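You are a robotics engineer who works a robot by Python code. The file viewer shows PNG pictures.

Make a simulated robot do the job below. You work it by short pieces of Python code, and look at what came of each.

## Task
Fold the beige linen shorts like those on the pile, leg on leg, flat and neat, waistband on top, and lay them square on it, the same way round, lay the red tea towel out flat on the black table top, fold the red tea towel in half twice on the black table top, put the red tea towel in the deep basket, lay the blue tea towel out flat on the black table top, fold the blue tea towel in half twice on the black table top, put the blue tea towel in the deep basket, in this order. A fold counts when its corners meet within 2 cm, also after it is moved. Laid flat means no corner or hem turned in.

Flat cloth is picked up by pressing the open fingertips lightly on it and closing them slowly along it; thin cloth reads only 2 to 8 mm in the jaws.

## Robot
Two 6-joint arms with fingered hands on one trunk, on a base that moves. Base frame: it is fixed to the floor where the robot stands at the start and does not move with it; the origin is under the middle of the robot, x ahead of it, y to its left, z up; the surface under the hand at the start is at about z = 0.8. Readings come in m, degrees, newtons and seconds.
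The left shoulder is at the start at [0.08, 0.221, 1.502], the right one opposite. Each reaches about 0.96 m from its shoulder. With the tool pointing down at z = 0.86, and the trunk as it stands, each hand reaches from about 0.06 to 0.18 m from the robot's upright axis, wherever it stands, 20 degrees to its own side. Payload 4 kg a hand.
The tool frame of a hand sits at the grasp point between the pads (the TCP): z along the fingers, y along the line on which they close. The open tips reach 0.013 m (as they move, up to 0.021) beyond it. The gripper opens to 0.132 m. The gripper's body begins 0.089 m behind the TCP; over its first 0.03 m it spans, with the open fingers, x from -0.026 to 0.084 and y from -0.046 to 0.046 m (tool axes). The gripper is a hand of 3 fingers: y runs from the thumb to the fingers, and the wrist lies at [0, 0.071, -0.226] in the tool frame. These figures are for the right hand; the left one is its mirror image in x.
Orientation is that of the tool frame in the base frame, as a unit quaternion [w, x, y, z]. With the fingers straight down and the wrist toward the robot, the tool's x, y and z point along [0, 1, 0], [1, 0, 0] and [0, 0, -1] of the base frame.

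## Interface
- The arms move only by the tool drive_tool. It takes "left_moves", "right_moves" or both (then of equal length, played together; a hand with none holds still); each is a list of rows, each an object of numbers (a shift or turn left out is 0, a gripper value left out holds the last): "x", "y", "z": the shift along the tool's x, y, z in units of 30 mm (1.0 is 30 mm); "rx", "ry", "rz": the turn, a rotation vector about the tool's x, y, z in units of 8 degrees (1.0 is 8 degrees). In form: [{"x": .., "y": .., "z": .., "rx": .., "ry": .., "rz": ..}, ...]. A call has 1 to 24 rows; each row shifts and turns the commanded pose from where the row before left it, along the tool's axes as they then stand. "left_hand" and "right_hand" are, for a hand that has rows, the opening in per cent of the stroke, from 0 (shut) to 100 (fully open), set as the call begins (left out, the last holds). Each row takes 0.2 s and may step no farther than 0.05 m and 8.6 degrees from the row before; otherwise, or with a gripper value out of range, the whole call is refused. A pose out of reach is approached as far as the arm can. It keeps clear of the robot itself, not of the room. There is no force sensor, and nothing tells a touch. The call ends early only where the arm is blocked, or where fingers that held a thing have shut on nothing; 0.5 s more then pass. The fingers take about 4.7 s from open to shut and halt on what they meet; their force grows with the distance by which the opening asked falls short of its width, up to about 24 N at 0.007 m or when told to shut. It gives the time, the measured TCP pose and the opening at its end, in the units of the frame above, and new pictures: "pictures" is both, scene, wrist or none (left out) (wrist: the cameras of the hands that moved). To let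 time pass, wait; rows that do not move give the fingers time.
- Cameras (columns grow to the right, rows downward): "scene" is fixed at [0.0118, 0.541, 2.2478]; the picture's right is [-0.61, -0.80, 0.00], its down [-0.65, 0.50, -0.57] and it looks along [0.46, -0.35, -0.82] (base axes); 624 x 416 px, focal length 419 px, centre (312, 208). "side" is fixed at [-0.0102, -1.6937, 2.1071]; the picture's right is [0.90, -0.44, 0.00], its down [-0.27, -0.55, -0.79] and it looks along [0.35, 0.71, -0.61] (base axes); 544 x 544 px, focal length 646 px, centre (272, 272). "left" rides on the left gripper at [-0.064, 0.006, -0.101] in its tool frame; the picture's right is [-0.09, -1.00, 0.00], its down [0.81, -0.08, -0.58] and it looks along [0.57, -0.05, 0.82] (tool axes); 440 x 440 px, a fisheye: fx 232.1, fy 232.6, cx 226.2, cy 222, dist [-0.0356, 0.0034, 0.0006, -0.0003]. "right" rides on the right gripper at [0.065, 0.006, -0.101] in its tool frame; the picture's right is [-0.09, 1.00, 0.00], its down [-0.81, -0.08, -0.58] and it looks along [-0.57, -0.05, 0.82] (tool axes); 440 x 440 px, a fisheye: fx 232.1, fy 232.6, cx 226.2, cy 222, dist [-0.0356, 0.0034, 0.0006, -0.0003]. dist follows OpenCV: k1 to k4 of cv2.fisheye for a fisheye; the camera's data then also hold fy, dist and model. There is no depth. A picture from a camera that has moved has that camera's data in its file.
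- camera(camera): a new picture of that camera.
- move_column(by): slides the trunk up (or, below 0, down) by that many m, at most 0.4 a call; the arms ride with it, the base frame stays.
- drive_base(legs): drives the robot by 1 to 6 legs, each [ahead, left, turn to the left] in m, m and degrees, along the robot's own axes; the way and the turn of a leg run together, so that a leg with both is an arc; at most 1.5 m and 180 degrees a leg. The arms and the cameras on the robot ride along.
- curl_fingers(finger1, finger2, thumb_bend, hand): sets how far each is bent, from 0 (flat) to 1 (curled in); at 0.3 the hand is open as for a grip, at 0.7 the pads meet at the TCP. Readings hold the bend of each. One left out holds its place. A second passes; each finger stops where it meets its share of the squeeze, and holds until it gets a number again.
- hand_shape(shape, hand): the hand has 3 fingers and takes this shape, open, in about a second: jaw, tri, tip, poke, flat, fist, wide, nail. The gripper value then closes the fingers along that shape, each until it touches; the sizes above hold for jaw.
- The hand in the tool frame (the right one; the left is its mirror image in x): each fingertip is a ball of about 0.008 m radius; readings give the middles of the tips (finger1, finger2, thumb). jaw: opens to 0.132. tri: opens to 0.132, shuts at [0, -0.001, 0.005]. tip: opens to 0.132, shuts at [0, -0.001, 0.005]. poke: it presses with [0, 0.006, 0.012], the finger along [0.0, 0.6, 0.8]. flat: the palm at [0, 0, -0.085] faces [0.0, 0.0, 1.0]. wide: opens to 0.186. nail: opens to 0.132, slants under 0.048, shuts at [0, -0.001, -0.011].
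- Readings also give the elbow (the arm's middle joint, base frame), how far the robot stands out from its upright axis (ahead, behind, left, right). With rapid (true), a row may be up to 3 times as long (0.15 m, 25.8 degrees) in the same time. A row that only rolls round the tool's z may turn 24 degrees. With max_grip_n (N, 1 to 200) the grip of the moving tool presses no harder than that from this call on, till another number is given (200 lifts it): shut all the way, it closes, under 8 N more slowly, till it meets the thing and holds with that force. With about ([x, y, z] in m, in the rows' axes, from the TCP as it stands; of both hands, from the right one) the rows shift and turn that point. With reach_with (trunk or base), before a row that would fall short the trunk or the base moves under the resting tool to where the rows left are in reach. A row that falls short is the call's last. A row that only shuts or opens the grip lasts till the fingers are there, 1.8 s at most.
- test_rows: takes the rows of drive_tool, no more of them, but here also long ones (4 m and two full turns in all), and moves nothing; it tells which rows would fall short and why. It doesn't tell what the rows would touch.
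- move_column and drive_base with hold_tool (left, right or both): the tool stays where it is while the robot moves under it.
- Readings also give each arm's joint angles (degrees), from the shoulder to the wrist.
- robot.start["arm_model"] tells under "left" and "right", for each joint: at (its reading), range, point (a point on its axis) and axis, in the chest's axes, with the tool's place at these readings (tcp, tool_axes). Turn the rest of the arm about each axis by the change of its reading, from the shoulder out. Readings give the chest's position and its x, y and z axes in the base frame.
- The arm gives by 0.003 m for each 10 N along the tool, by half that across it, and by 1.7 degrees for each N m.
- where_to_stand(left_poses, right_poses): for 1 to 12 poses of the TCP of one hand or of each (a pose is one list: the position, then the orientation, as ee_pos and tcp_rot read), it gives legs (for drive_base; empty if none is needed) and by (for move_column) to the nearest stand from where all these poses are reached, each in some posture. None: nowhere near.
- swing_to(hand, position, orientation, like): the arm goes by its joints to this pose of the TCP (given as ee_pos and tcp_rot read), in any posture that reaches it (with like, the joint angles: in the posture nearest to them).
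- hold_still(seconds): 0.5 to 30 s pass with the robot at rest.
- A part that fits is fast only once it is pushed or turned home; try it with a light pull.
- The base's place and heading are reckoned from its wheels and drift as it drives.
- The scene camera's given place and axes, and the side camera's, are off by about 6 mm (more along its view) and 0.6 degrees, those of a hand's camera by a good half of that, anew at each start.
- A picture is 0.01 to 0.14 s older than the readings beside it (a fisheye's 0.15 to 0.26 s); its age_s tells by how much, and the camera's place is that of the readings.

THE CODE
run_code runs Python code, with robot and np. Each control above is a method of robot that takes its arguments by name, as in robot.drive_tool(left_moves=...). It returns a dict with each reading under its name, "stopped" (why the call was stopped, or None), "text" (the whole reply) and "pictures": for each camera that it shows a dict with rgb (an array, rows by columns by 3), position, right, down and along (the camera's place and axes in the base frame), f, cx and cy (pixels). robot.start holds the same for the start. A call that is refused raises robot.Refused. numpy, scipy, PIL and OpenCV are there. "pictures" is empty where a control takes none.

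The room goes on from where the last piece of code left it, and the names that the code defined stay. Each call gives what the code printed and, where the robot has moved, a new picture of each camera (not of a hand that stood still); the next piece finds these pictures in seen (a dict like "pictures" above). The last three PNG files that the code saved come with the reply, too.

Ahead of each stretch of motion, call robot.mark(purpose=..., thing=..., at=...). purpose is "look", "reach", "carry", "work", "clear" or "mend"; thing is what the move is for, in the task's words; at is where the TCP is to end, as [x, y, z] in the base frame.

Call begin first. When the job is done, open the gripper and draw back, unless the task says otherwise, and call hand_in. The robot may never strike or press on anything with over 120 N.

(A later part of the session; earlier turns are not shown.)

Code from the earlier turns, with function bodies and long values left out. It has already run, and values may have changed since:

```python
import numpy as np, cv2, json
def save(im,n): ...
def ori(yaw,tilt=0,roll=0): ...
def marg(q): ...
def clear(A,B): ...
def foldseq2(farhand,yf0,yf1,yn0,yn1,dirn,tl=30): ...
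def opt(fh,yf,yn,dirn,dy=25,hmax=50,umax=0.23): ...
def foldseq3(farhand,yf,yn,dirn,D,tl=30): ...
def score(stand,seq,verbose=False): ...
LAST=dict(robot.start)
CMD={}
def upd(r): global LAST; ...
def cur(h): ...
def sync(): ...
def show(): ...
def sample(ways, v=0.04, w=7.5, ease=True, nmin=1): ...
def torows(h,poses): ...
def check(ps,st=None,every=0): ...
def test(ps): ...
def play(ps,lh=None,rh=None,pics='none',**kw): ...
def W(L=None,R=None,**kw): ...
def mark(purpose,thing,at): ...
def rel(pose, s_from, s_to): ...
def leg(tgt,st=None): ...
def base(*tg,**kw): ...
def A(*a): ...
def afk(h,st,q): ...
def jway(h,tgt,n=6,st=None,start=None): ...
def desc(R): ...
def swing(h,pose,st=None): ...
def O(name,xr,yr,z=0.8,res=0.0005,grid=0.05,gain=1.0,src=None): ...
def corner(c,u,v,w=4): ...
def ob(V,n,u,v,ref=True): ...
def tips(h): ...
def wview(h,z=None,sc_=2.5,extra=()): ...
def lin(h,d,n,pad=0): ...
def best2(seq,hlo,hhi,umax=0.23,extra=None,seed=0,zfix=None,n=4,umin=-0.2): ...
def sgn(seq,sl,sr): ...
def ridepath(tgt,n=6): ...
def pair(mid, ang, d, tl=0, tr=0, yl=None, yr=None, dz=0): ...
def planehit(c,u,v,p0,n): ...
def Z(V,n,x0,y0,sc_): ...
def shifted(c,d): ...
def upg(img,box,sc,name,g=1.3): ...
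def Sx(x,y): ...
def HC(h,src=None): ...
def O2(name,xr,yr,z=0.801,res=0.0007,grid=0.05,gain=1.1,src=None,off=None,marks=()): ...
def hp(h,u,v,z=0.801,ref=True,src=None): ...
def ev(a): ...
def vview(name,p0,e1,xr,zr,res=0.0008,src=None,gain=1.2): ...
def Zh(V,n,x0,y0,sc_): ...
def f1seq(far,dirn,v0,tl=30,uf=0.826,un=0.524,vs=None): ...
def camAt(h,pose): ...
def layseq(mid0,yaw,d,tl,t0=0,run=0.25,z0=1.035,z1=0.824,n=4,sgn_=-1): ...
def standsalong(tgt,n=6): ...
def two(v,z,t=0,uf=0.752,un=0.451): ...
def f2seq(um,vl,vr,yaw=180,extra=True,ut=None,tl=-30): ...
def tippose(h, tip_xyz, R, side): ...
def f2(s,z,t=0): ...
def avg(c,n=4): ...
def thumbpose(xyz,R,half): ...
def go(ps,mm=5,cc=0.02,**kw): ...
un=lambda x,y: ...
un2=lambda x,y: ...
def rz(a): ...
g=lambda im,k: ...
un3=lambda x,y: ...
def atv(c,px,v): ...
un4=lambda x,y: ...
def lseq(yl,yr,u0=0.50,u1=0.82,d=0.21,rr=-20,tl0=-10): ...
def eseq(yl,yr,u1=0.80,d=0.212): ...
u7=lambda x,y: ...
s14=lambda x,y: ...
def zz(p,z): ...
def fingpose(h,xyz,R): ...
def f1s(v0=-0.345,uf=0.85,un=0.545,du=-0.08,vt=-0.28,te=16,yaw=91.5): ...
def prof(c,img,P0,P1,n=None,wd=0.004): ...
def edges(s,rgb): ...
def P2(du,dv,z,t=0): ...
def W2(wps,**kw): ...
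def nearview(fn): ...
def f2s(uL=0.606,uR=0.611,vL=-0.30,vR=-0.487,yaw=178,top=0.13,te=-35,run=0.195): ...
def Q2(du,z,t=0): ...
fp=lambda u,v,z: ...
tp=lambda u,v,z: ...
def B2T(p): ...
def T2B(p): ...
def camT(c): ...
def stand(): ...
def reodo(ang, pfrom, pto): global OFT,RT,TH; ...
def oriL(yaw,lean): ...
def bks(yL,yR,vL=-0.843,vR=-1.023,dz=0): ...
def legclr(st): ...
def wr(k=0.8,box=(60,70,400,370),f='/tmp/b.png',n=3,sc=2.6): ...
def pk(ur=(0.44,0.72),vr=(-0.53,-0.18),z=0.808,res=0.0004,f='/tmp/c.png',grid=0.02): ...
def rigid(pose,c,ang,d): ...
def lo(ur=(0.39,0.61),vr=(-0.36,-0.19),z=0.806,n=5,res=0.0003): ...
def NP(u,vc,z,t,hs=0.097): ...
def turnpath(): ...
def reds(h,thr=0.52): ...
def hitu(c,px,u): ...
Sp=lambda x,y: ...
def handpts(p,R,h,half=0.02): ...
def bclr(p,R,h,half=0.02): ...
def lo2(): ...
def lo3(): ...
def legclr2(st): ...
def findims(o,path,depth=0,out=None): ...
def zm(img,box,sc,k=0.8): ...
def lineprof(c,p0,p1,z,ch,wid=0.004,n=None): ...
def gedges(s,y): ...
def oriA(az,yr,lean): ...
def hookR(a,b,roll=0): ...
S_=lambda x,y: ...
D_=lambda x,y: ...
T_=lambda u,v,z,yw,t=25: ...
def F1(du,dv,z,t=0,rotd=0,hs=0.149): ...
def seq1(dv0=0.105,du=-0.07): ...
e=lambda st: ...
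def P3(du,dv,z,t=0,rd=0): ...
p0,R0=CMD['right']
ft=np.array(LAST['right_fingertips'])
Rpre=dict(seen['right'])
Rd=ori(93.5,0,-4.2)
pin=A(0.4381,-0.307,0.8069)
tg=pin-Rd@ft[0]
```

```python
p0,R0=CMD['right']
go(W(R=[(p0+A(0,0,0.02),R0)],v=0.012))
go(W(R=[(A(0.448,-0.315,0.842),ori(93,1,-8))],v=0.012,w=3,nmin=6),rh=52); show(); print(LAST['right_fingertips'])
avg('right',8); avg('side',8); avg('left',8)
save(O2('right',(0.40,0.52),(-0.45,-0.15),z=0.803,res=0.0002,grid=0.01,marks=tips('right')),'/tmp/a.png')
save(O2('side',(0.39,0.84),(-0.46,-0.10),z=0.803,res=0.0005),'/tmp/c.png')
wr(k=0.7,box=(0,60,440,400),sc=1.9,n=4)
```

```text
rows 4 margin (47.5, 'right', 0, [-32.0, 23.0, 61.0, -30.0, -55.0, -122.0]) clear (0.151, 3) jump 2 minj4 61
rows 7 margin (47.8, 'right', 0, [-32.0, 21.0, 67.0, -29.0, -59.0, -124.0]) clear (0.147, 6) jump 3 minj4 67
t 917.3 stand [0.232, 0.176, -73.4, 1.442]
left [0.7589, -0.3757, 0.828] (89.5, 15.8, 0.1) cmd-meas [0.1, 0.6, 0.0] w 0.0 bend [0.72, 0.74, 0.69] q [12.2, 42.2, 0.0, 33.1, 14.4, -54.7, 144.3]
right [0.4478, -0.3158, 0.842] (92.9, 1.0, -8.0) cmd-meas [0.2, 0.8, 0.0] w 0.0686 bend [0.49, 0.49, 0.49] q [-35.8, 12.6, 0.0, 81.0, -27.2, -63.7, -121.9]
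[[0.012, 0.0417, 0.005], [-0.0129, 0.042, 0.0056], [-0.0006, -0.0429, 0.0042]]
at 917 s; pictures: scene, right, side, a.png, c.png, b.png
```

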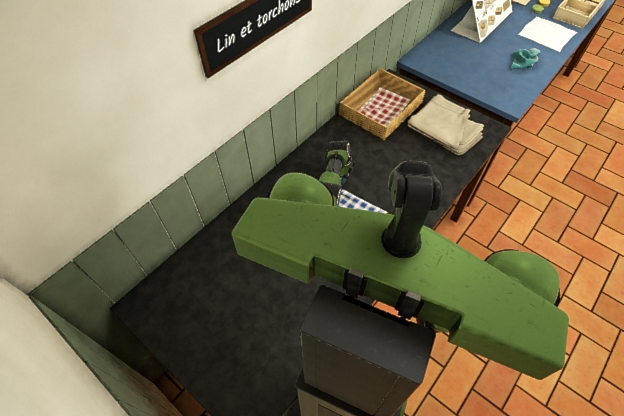

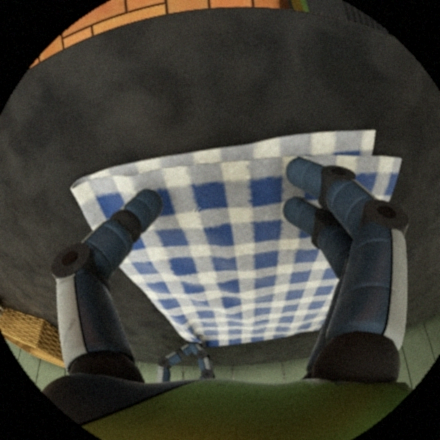

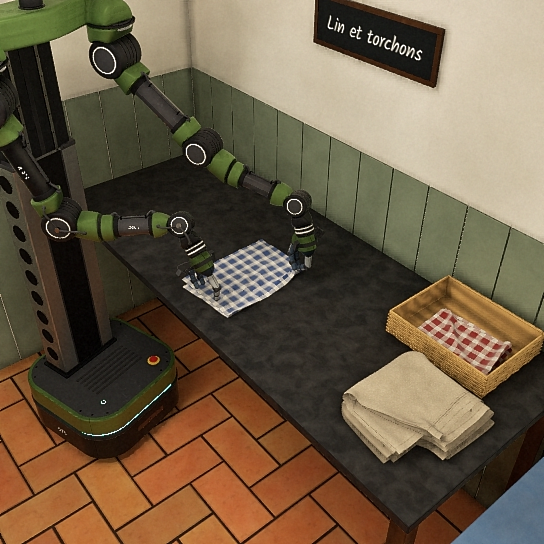

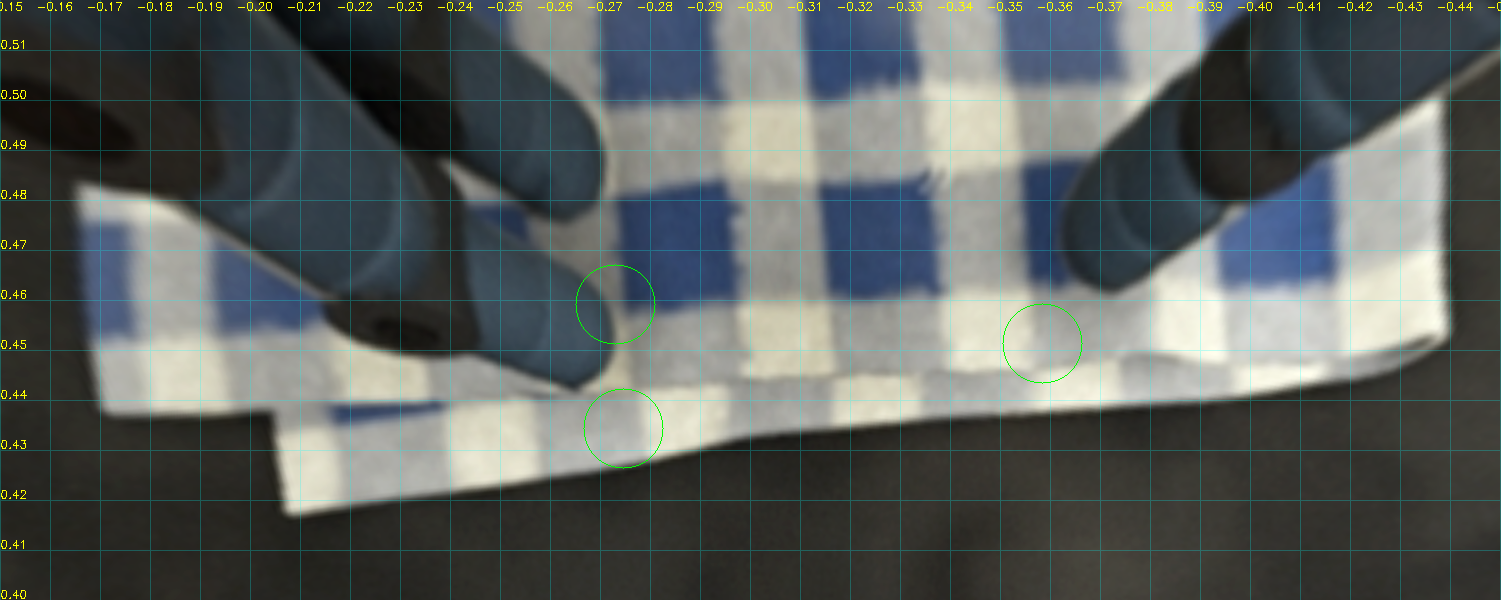

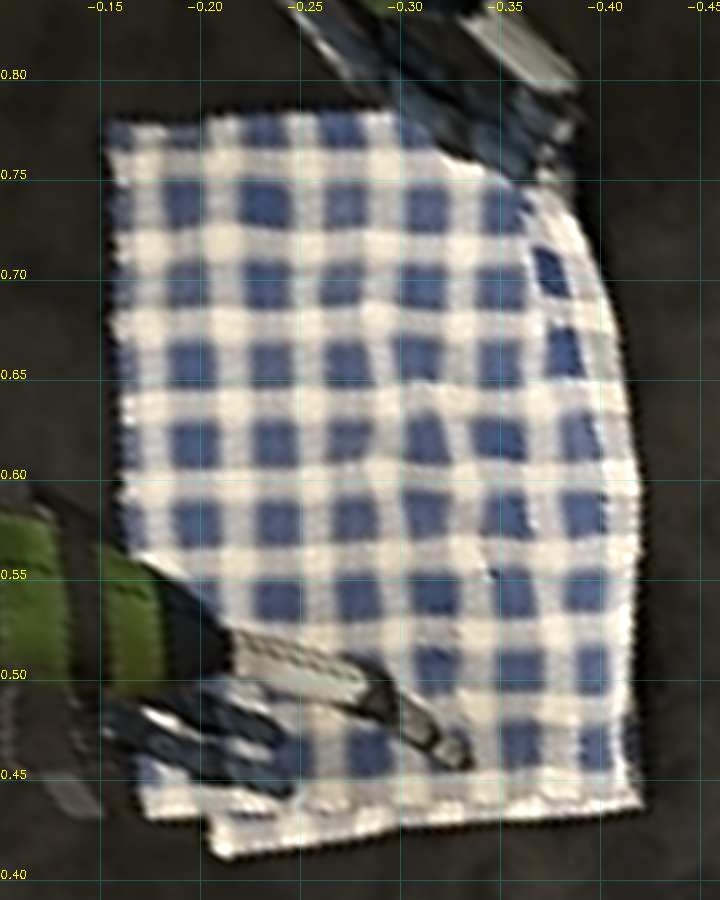

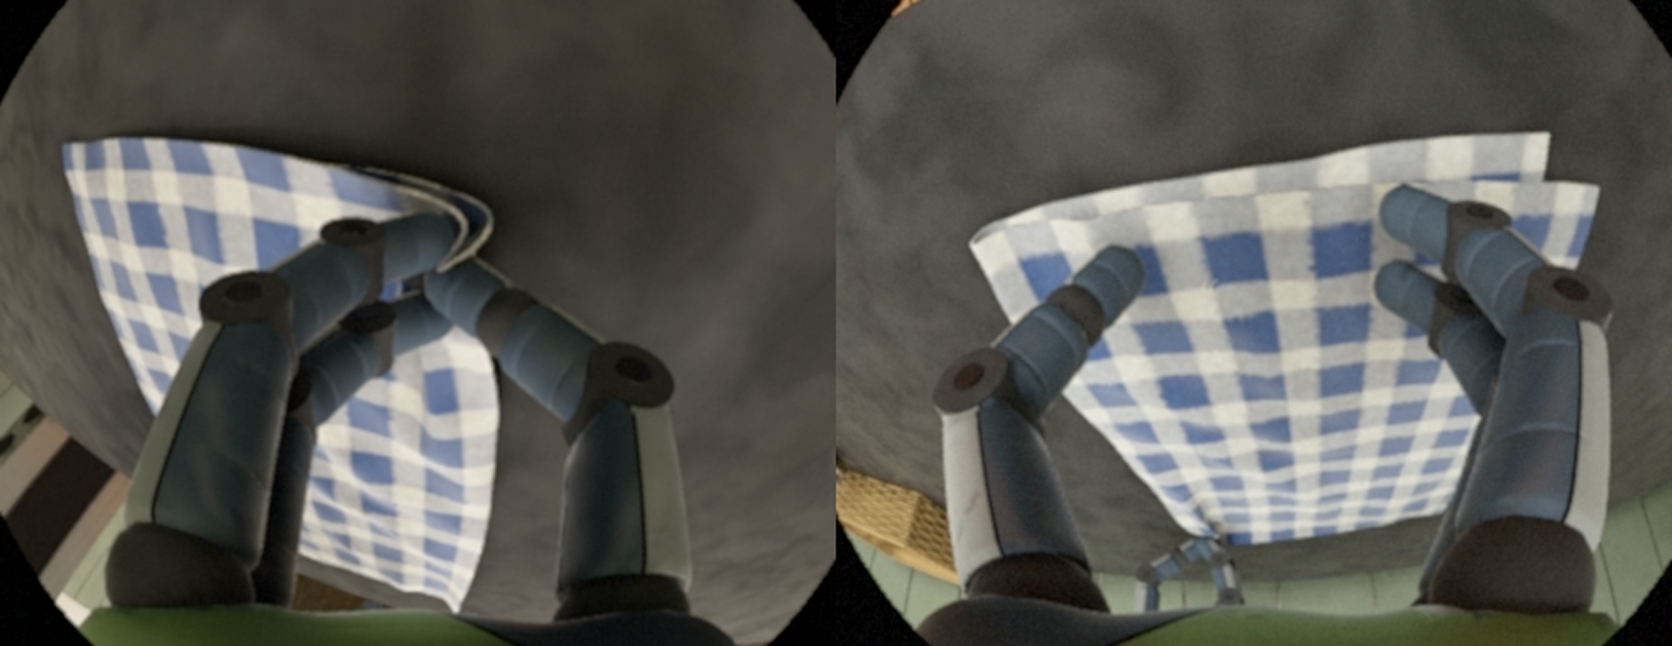

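```python
upd(robot.curl_fingers(finger1=0.30,finger2=0.20,thumb_bend=0.58,hand='right')); upd(robot.hold_still(seconds=0.5)); ft=np.array(LAST['right_fingertips']); print(ft,LAST['right_bend'])
def solvepose(ft,pin,zth,yaw,roll):
    best=None
    for t in np.arange(-8,8,0.05):
        R=ori(yaw,t,roll); tg=pin-R@ft[0]; e=abs((tg+R@ft[2])[2]-zth)
        if best is None or e<best[0]: best=(e,tg,R,t)
    return best[1:]
tg,Rd,t=solvepose(ft,A(0.4368,-0.304,0.8066),0.8088,95,-5); print(t,(tg+ft@Rd.T).round(4))
go(W(R=[(tg+A(0,0,0.014),Rd),(tg,Rd)],v=0.018,w=4)); show(); print(np.round(tips('right'),4))
avg('right',6); Rpre=dict(seen['right'])
save(O2('right',(0.41,0.51),(-0.48,-0.20),z=0.803,res=0.0002,grid=0.01,marks=tips('right')),'/tmp/a.png')
```

```text
[[ 0.0124  0.0682  0.0069]
 [-0.0118  0.0739  0.0039]
 [ 0.     -0.0314  0.0041]] [0.34, 0.3, 0.57]
0.9499999999999673 [[ 0.4368 -0.304   0.8066]
 [ 0.4601 -0.2963  0.8118]
 [ 0.4575 -0.4022  0.8088]]
rows 6 margin (46.3, 'right', 3, [-32.0, 21.0, 67.0, -27.0, -58.0, -126.0]) clear (0.148, 0) jump 4 minj4 63
t 920.9 stand [0.232, 0.176, -73.4, 1.442]
left [0.7585, -0.375, 0.8283] (89.5, 15.8, 0.0) cmd-meas [0.5, -0.0, -0.3] w 0.0 bend [0.72, 0.74, 0.69] q [12.2, 42.2, 0.0, 33.2, 14.4, -54.8, 144.3]
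right [0.455, -0.3722, 0.8161] (95.1, 0.6, -5.2) cmd-meas [-0.5, 1.1, -2.7] w 0.0893 bend [0.3, 0.19, 0.57] q [-31.9, 21.4, 0.0, 64.2, -28.0, -55.4, -124.8]
[[ 0.4366 -0.2987  0.8096]
 [ 0.4588 -0.2866  0.818 ]
 [ 0.4577 -0.4013  0.8109]]
at 921 s; pictures: scene, right, side, a.png
```

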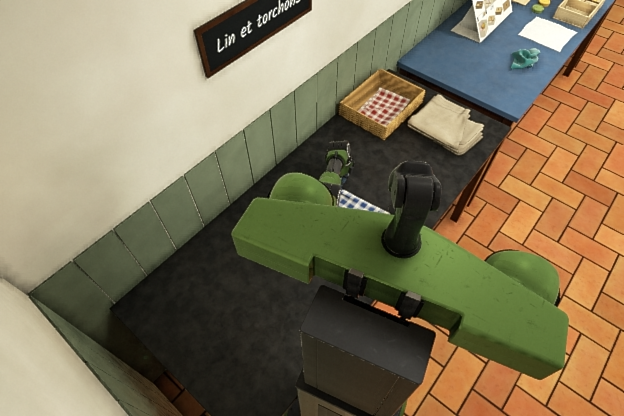

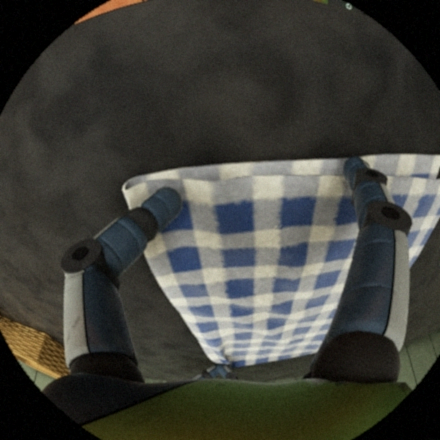

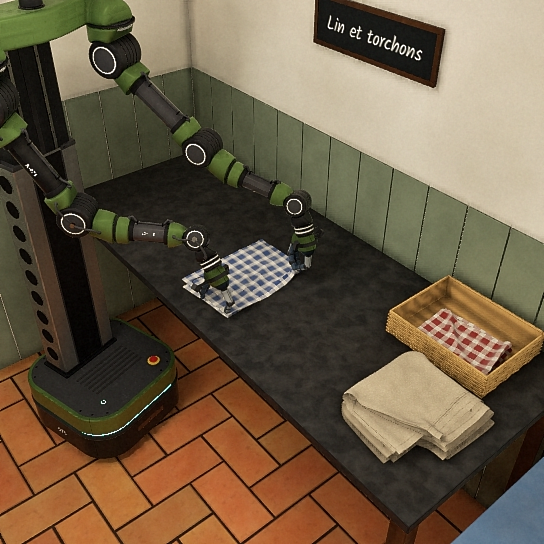

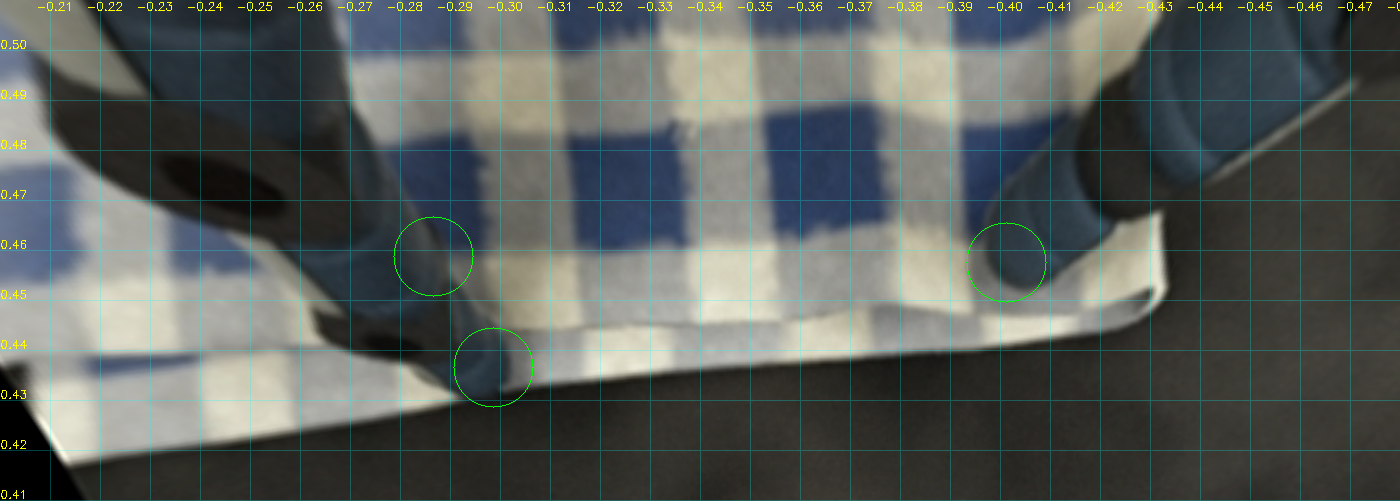

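```python
ft=np.array(LAST['right_fingertips']); pinc=CMD['right'][0]+CMD['right'][1]@ft[0]; print(pinc.round(4))
Rd=ori(95,0.1,-5); go(W(R=[(pinc-A(0,0,0.0004)-Rd@ft[0],Rd)],v=0.01,w=2,nmin=2)); print(np.round(tips('right'),4))
upd(robot.curl_fingers(thumb_bend=0.45,hand='right')); print(LAST['right_bend'],np.round(tips('right'),4))
avg('right',8); avg('side',8); print(LAST['right_bend'])
save(np.vstack([O2('right',(0.41,0.51),(-0.48,-0.20),z=0.803,res=0.0002,grid=0.01,src={'right':Rpre}),O2('right',(0.41,0.51),(-0.48,-0.20),z=0.803,res=0.0002,grid=0.01,marks=tips('right'))]),'/tmp/a.png')
save(O2('side',(0.39,0.84),(-0.48,-0.12),z=0.803,res=0.0005),'/tmp/c.png')
```

```text
[ 0.4363 -0.2974  0.8074]
rows 2 margin (47.9, 'right', 0, [-32.0, 22.0, 63.0, -28.0, -55.0, -124.0]) clear (0.159, 1) jump 0 minj4 63
[[ 0.4366 -0.2987  0.8082]
 [ 0.4589 -0.2866  0.8164]
 [ 0.4577 -0.4014  0.8109]]
[0.3, 0.19, 0.46] [[ 0.4369 -0.2984  0.808 ]
 [ 0.4591 -0.2863  0.8162]
 [ 0.4601 -0.4198  0.8116]]
[0.3, 0.19, 0.46]
at 923 s; pictures: scene, right, side, a.png, c.png
```

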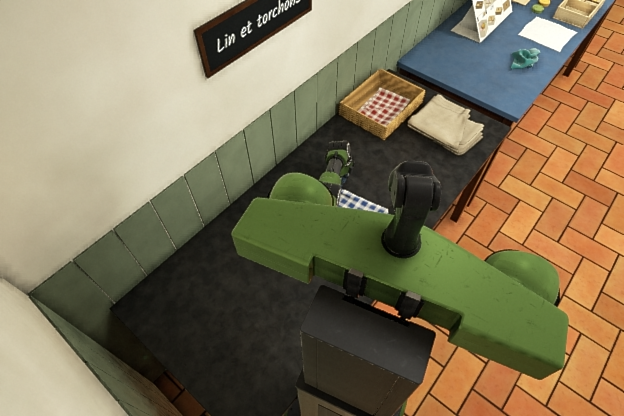

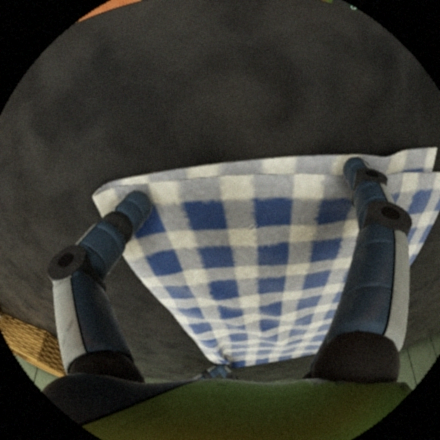

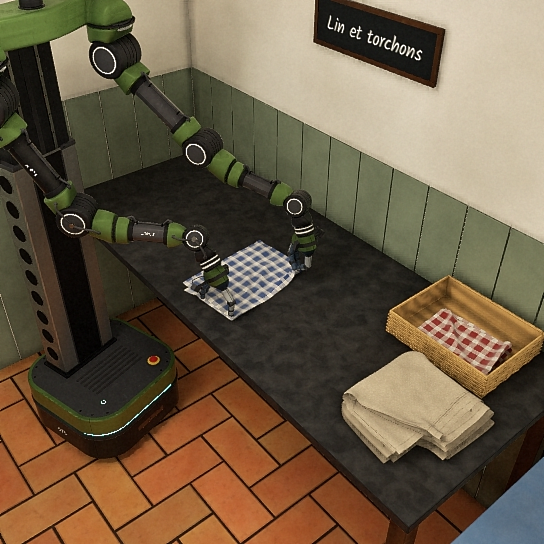

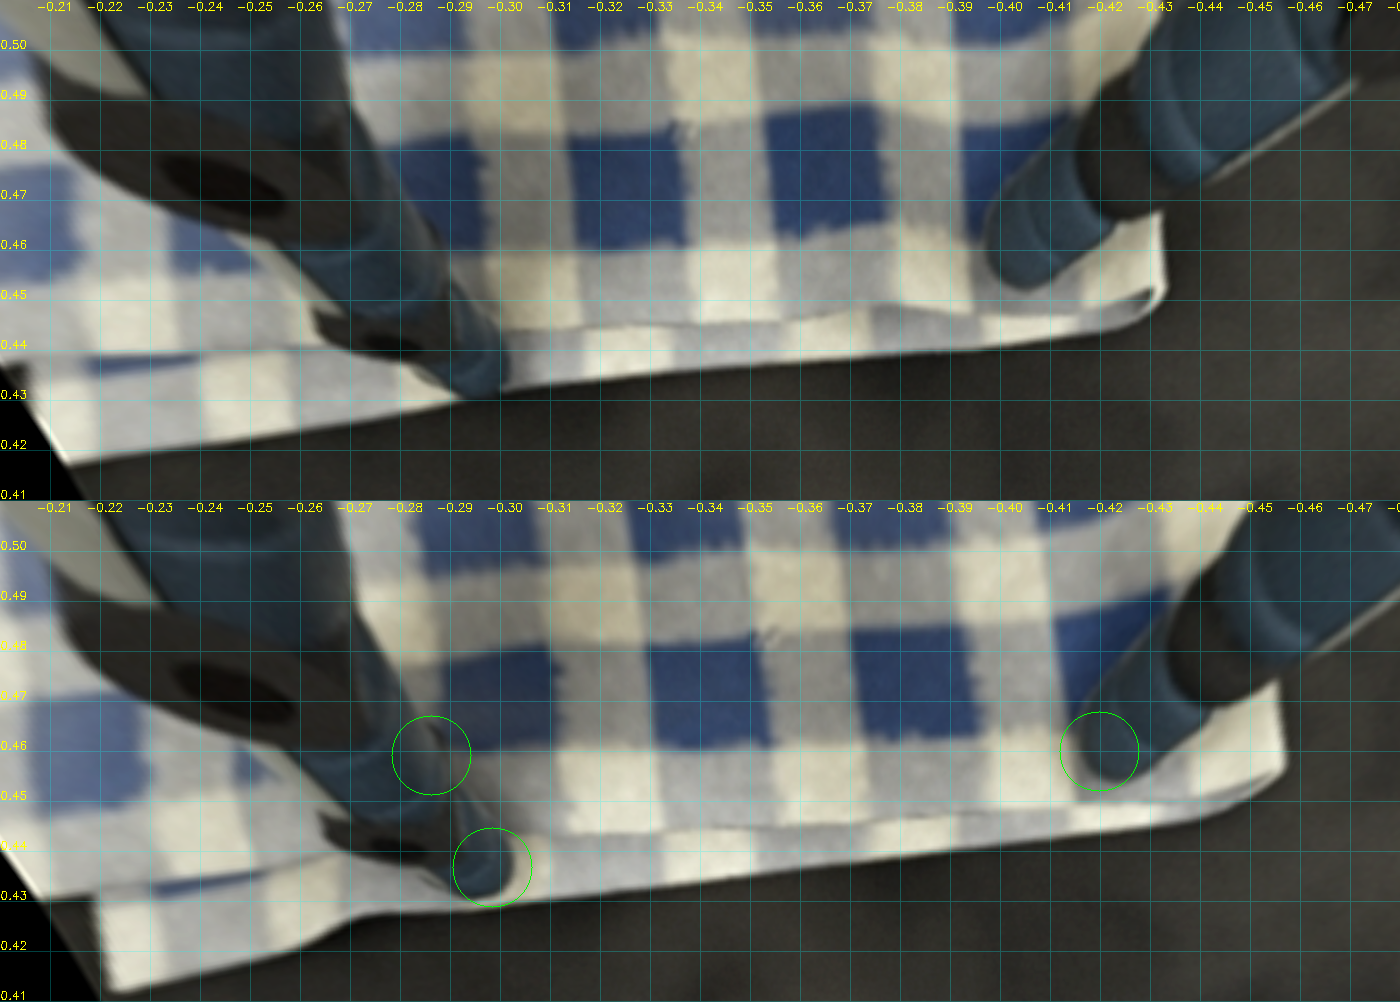

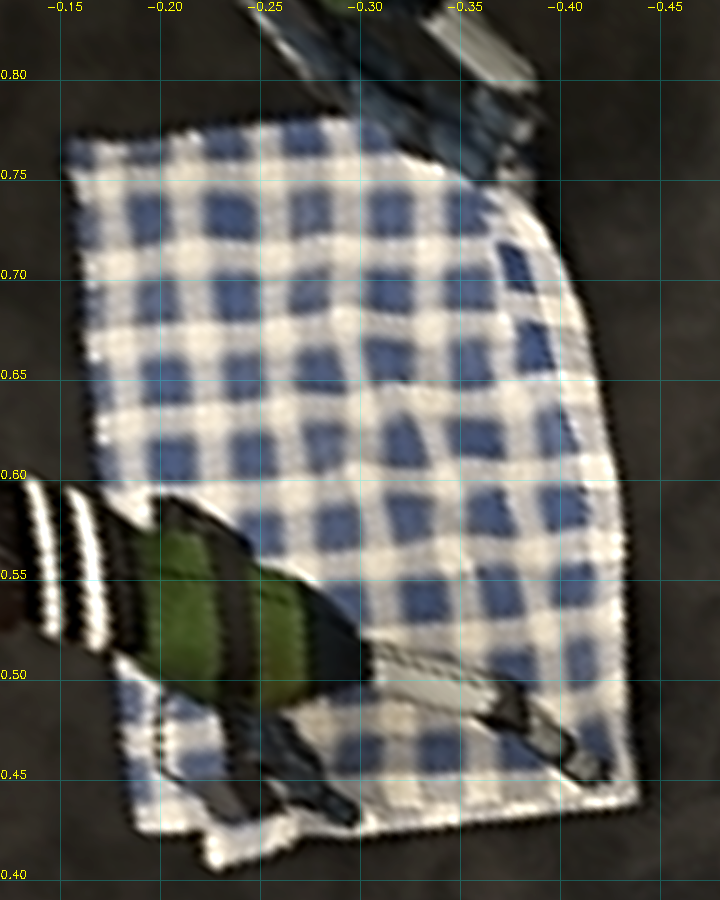

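```python
p0,R0=CMD['right']
go(W(R=[(p0+A(0,0,0.016),R0),(p0+A(-0.008,0.048,0.024),ori(97,0.5,-5))],v=0.016))
upd(robot.curl_fingers(thumb_bend=0.54,hand='right')); show(); print(LAST['right_fingertips'])
avg('right',8); avg('side',8)
save(O2('right',(0.39,0.51),(-0.48,-0.17),z=0.803,res=0.0002,grid=0.01,marks=tips('right')),'/tmp/a.png')
save(O2('side',(0.39,0.84),(-0.48,-0.12),z=0.803,res=0.0005),'/tmp/c.png')
```

```text
rows 6 margin (45.1, 'right', 3, [-34.0, 16.0, 75.0, -27.0, -61.0, -127.0]) clear (0.145, 5) jump 3 minj4 65
t 925.3 stand [0.232, 0.176, -73.4, 1.442]
left [0.7589, -0.3756, 0.828] (89.5, 15.8, 0.1) cmd-meas [0.2, 0.5, 0.0] w 0.0 bend [0.72, 0.74, 0.69] q [12.2, 42.2, 0.0, 33.2, 14.4, -54.8, 144.3]
right [0.4466, -0.3237, 0.8381] (96.9, 0.5, -4.8) cmd-meas [-0.1, 0.8, 0.0] w 0.0954 bend [0.3, 0.19, 0.54] q [-35.7, 14.2, 0.0, 78.3, -27.5, -62.6, -126.5]
[[0.0123, 0.0748, 0.0062], [-0.0116, 0.0849, 0.0001], [0.0001, -0.0362, 0.0042]]
at 925 s; pictures: scene, right, side, a.png, c.png
```

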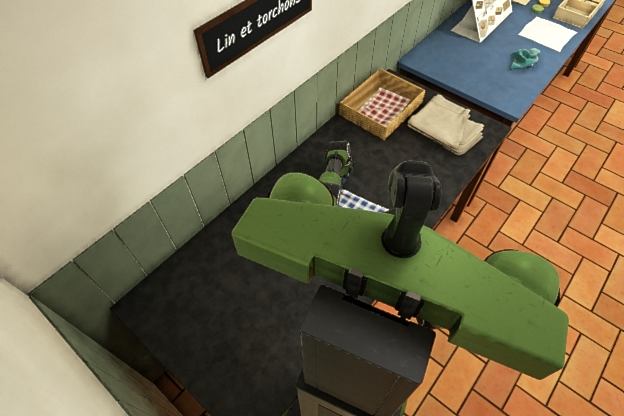

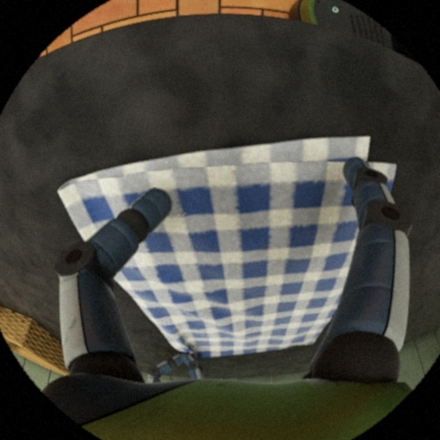

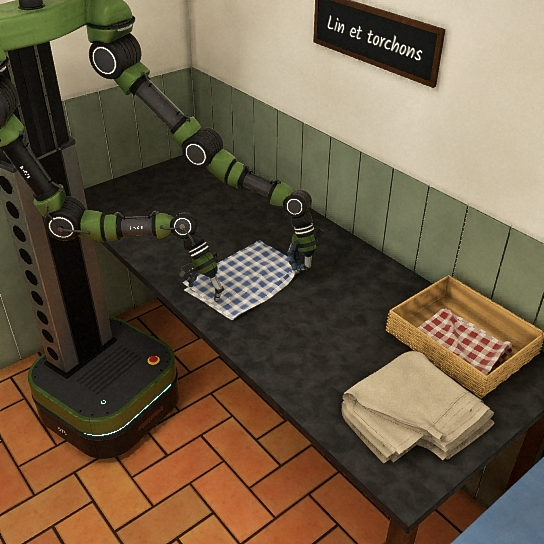

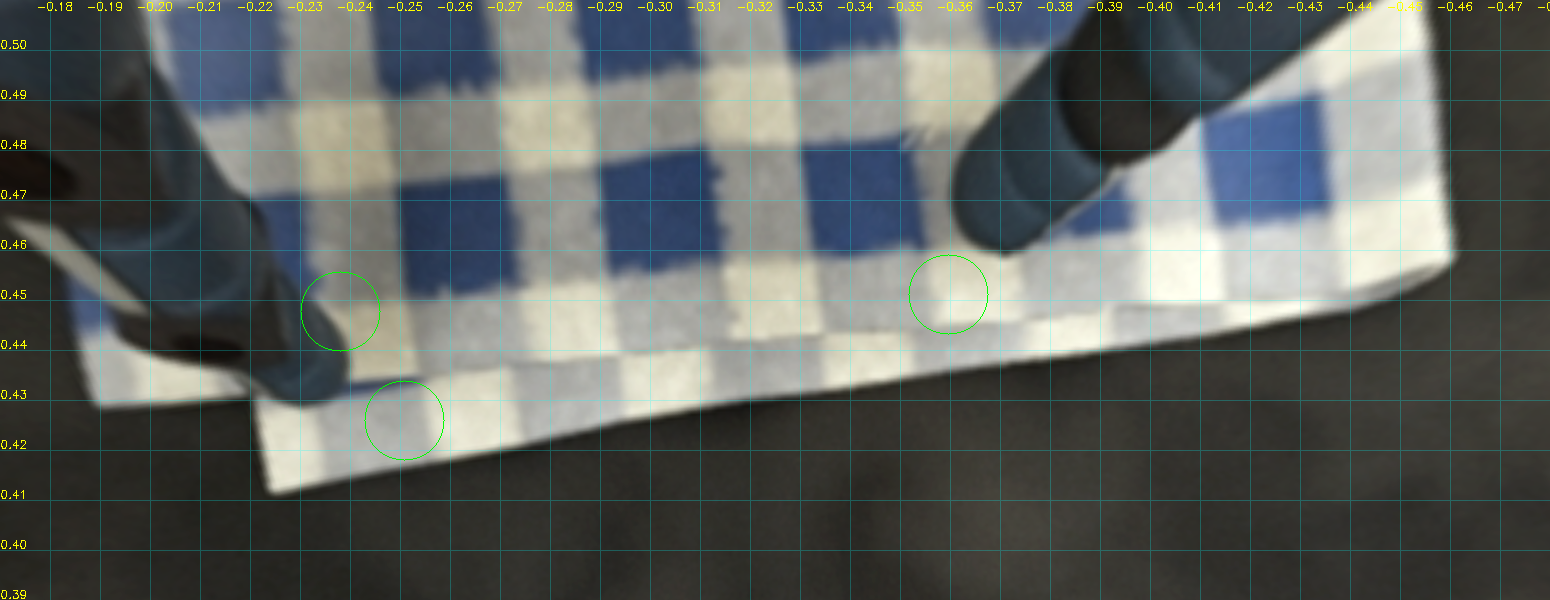

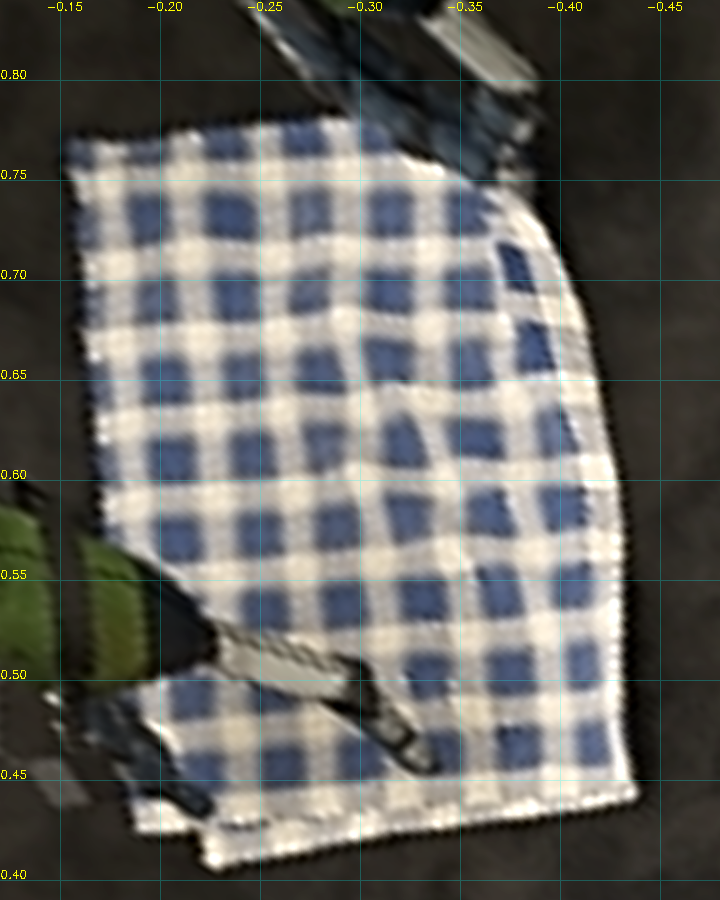

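```python
print(stand())
show()
```

```text
(0.23248046449914034, 0.17598549274236724, -73.39999999999999, 1.4422)
t 925.3 stand [0.232, 0.176, -73.4, 1.442]
left [0.7589, -0.3756, 0.828] (89.5, 15.8, 0.1) cmd-meas [0.2, 0.5, 0.0] w 0.0 bend [0.72, 0.74, 0.69] q [12.2, 42.2, 0.0, 33.2, 14.4, -54.8, 144.3]
right [0.4466, -0.3237, 0.8381] (96.9, 0.5, -4.8) cmd-meas [-0.1, 0.8, 0.0] w 0.0954 bend [0.3, 0.19, 0.54] q [-35.7, 14.2, 0.0, 78.3, -27.5, -62.6, -126.5]
at 925 s; pictures: none, as the robot has not moved
```

```python
for c in ('side','scene','left','right'):
    seen[c]=avg(c,4)
im=np.hstack([O2('side',(0.36,0.86),(-0.55,-0.10),z=0.804,res=0.0006,grid=0.05),O2('scene',(0.36,0.86),(-0.55,-0.10),z=0.804,res=0.0006,grid=0.05)])
save(im,'/tmp/a.png')
wr()
pk(ur=(0.38,0.66),vr=(-0.50,-0.14),z=0.805,res=0.0004)
print(tips('right'),tips('left'))
```

```text
[[ 0.42594009 -0.25079149  0.83153938]
 [ 0.44787307 -0.23803196  0.83969832]
 [ 0.45119094 -0.35956653  0.83359502]] [[ 0.77086333 -0.37298642  0.82394924]
 [ 0.74683026 -0.3762321   0.82303437]
 [ 0.7586615  -0.38348629  0.82181432]]
at 925 s; pictures: a.png, b.png, c.png
```

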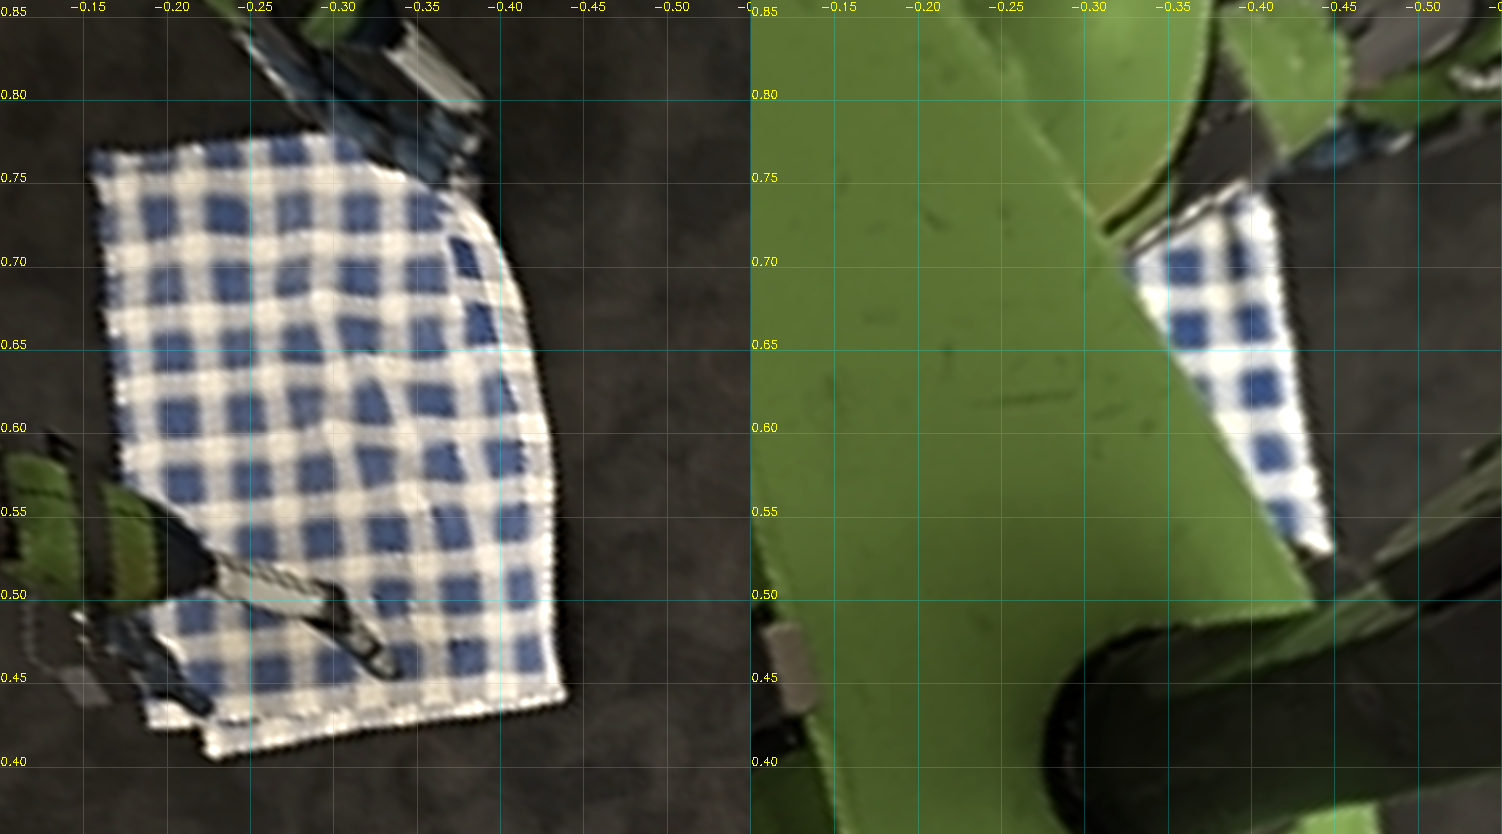

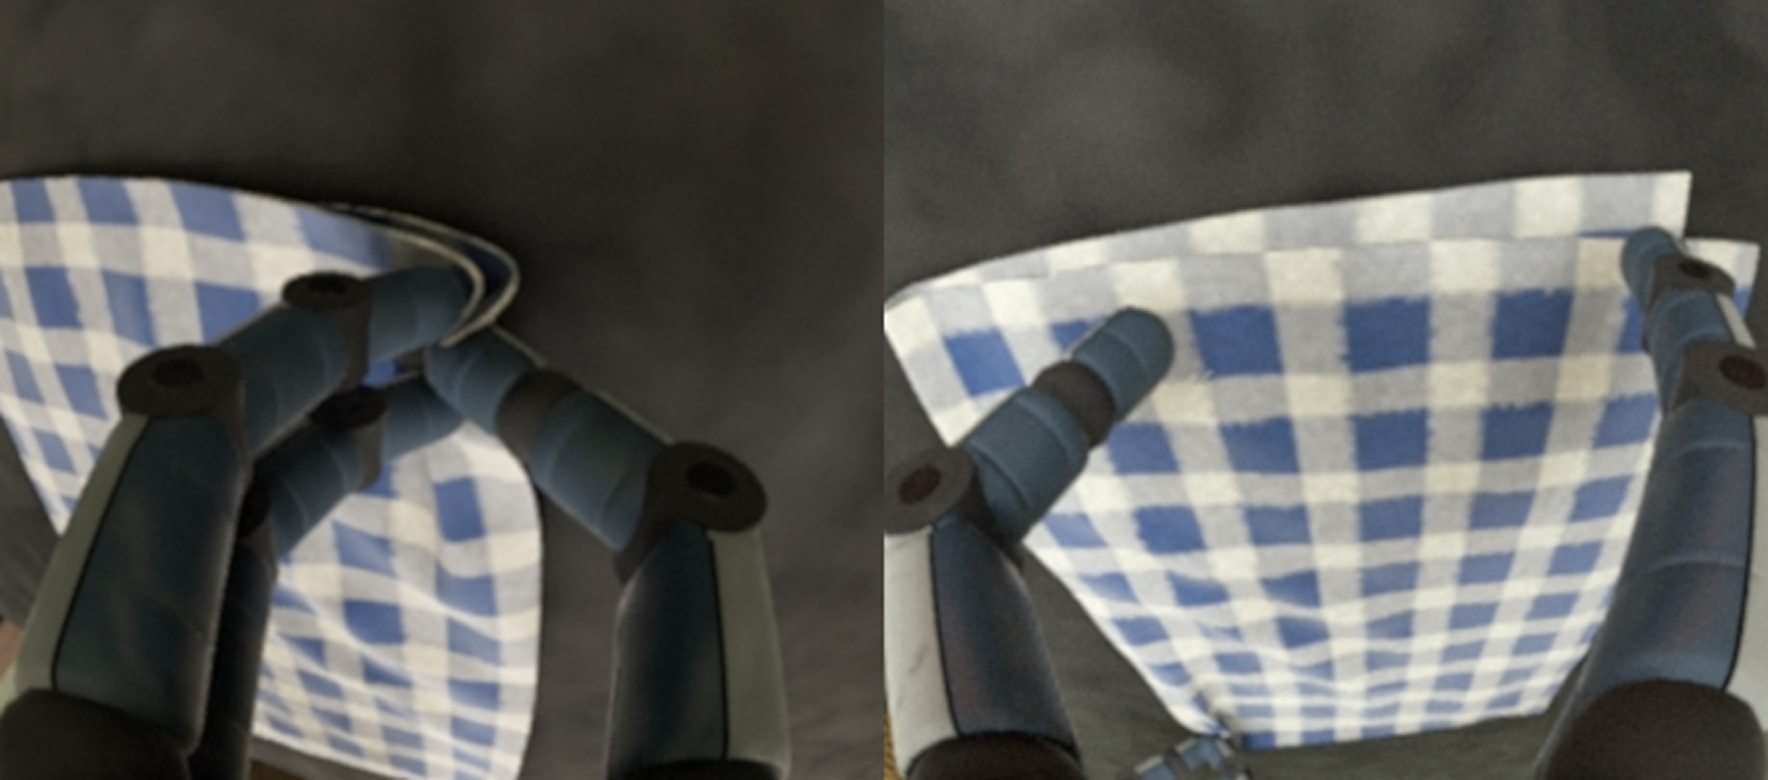

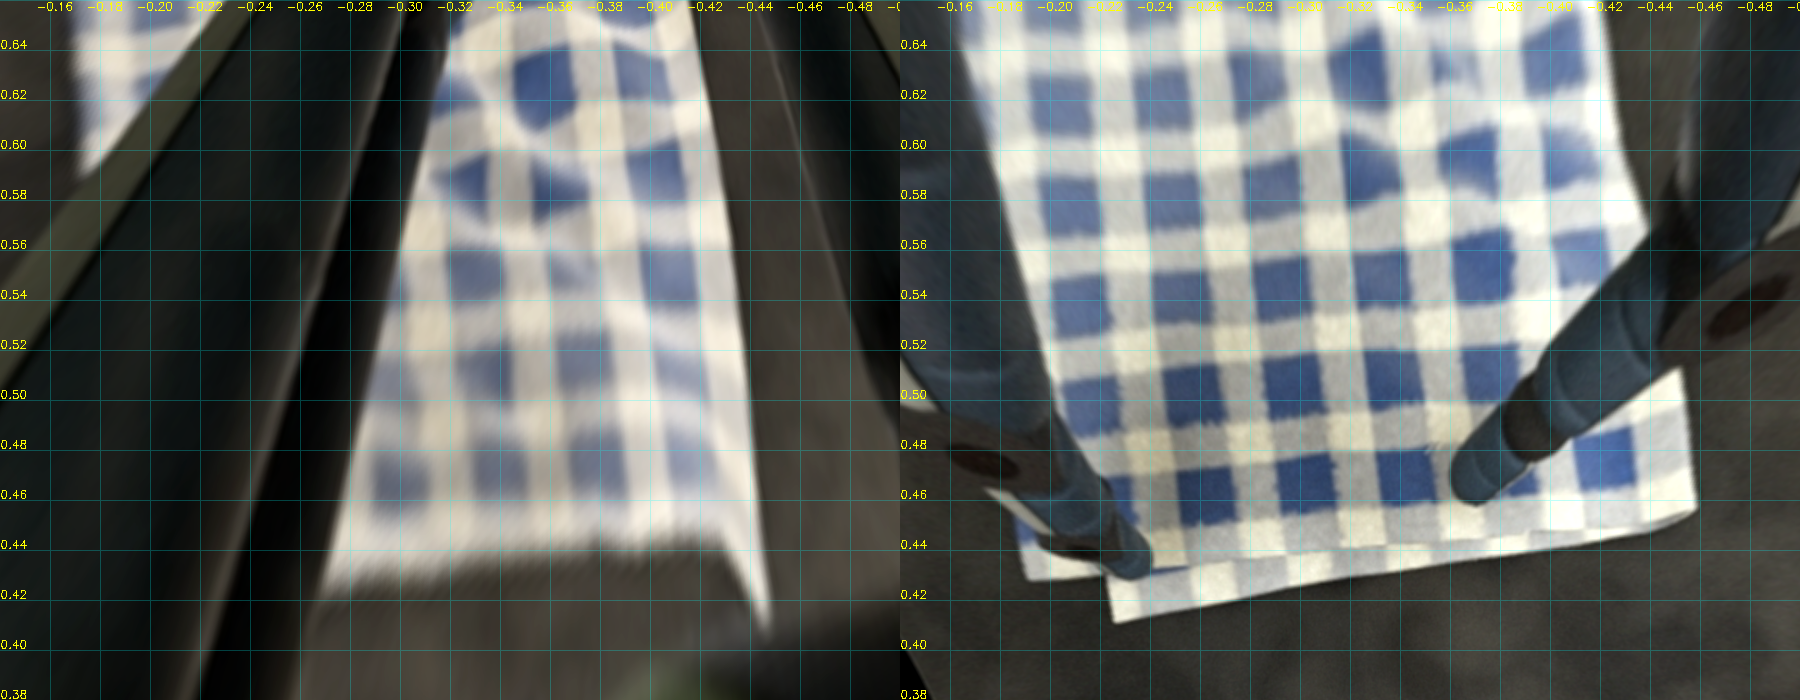

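```python
ft=np.array(LAST['right_fingertips']); print(ft)
tg,R,t=solvepose(ft,A(0.4262,-0.251,0.8068),0.8095,99.2,-5)
print(tg,t,[np.round(tg+R@f,4) for f in ft])
mark('mend',"blue tea towel's first fold",tg)
ps=W(R=[(tg+A(0,0,0.012),R)],v=0.012)
go(ps)
ps=W(R=[(tg,R)],v=0.004)
go(ps)
show(); print(tips('right'))
seen['right']=avg('right',3)
save(np.hstack([O2('right',(0.38,0.56),(-0.50,-0.16),z=0.803,res=0.0003,grid=0.02,marks=[tuple(p[:2]) for p in tips('right')])]),'/tmp/c.png')
wr()
```

```text
[[ 0.0123  0.0748  0.0062]
 [-0.0116  0.0849  0.0001]
 [ 0.0001 -0.0362  0.0042]]
[ 0.44972524 -0.32298966  0.81378728] 0.19999999999997087 [array([ 0.4262, -0.251 ,  0.8068]), array([ 0.4476, -0.2373,  0.815 ]), array([ 0.4558, -0.3587,  0.8095])]
rows 2 margin (44.4, 'right', 1, [-36.0, 14.0, 75.0, -27.0, -59.0, -128.0]) clear (0.147, 0) jump 2 minj4 75
rows 5 margin (44.6, 'right', 0, [-36.0, 14.0, 75.0, -27.0, -59.0, -127.0]) clear (0.15, 0) jump 1 minj4 73
t 927.5 stand [0.232, 0.176, -73.4, 1.442]
left [0.7587, -0.3754, 0.8281] (89.5, 15.8, 0.1) cmd-meas [0.4, 0.3, -0.1] w 0.0 bend [0.72, 0.74, 0.69] q [12.2, 42.2, 0.0, 33.1, 14.4, -54.7, 144.3]
right [0.4497, -0.3239, 0.8149] (99.4, 0.1, -4.9) cmd-meas [0.0, 0.9, -1.1] w 0.0954 bend [0.3, 0.19, 0.54] q [-35.6, 14.7, 0.0, 73.7, -27.5, -57.5, -126.8]
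[[ 0.42580022 -0.25306948  0.80924888]
 [ 0.44717831 -0.23828132  0.81600072]
 [ 0.45587506 -0.35958374  0.81061551]]
at 928 s; pictures: scene, right, side, c.png, b.png
```

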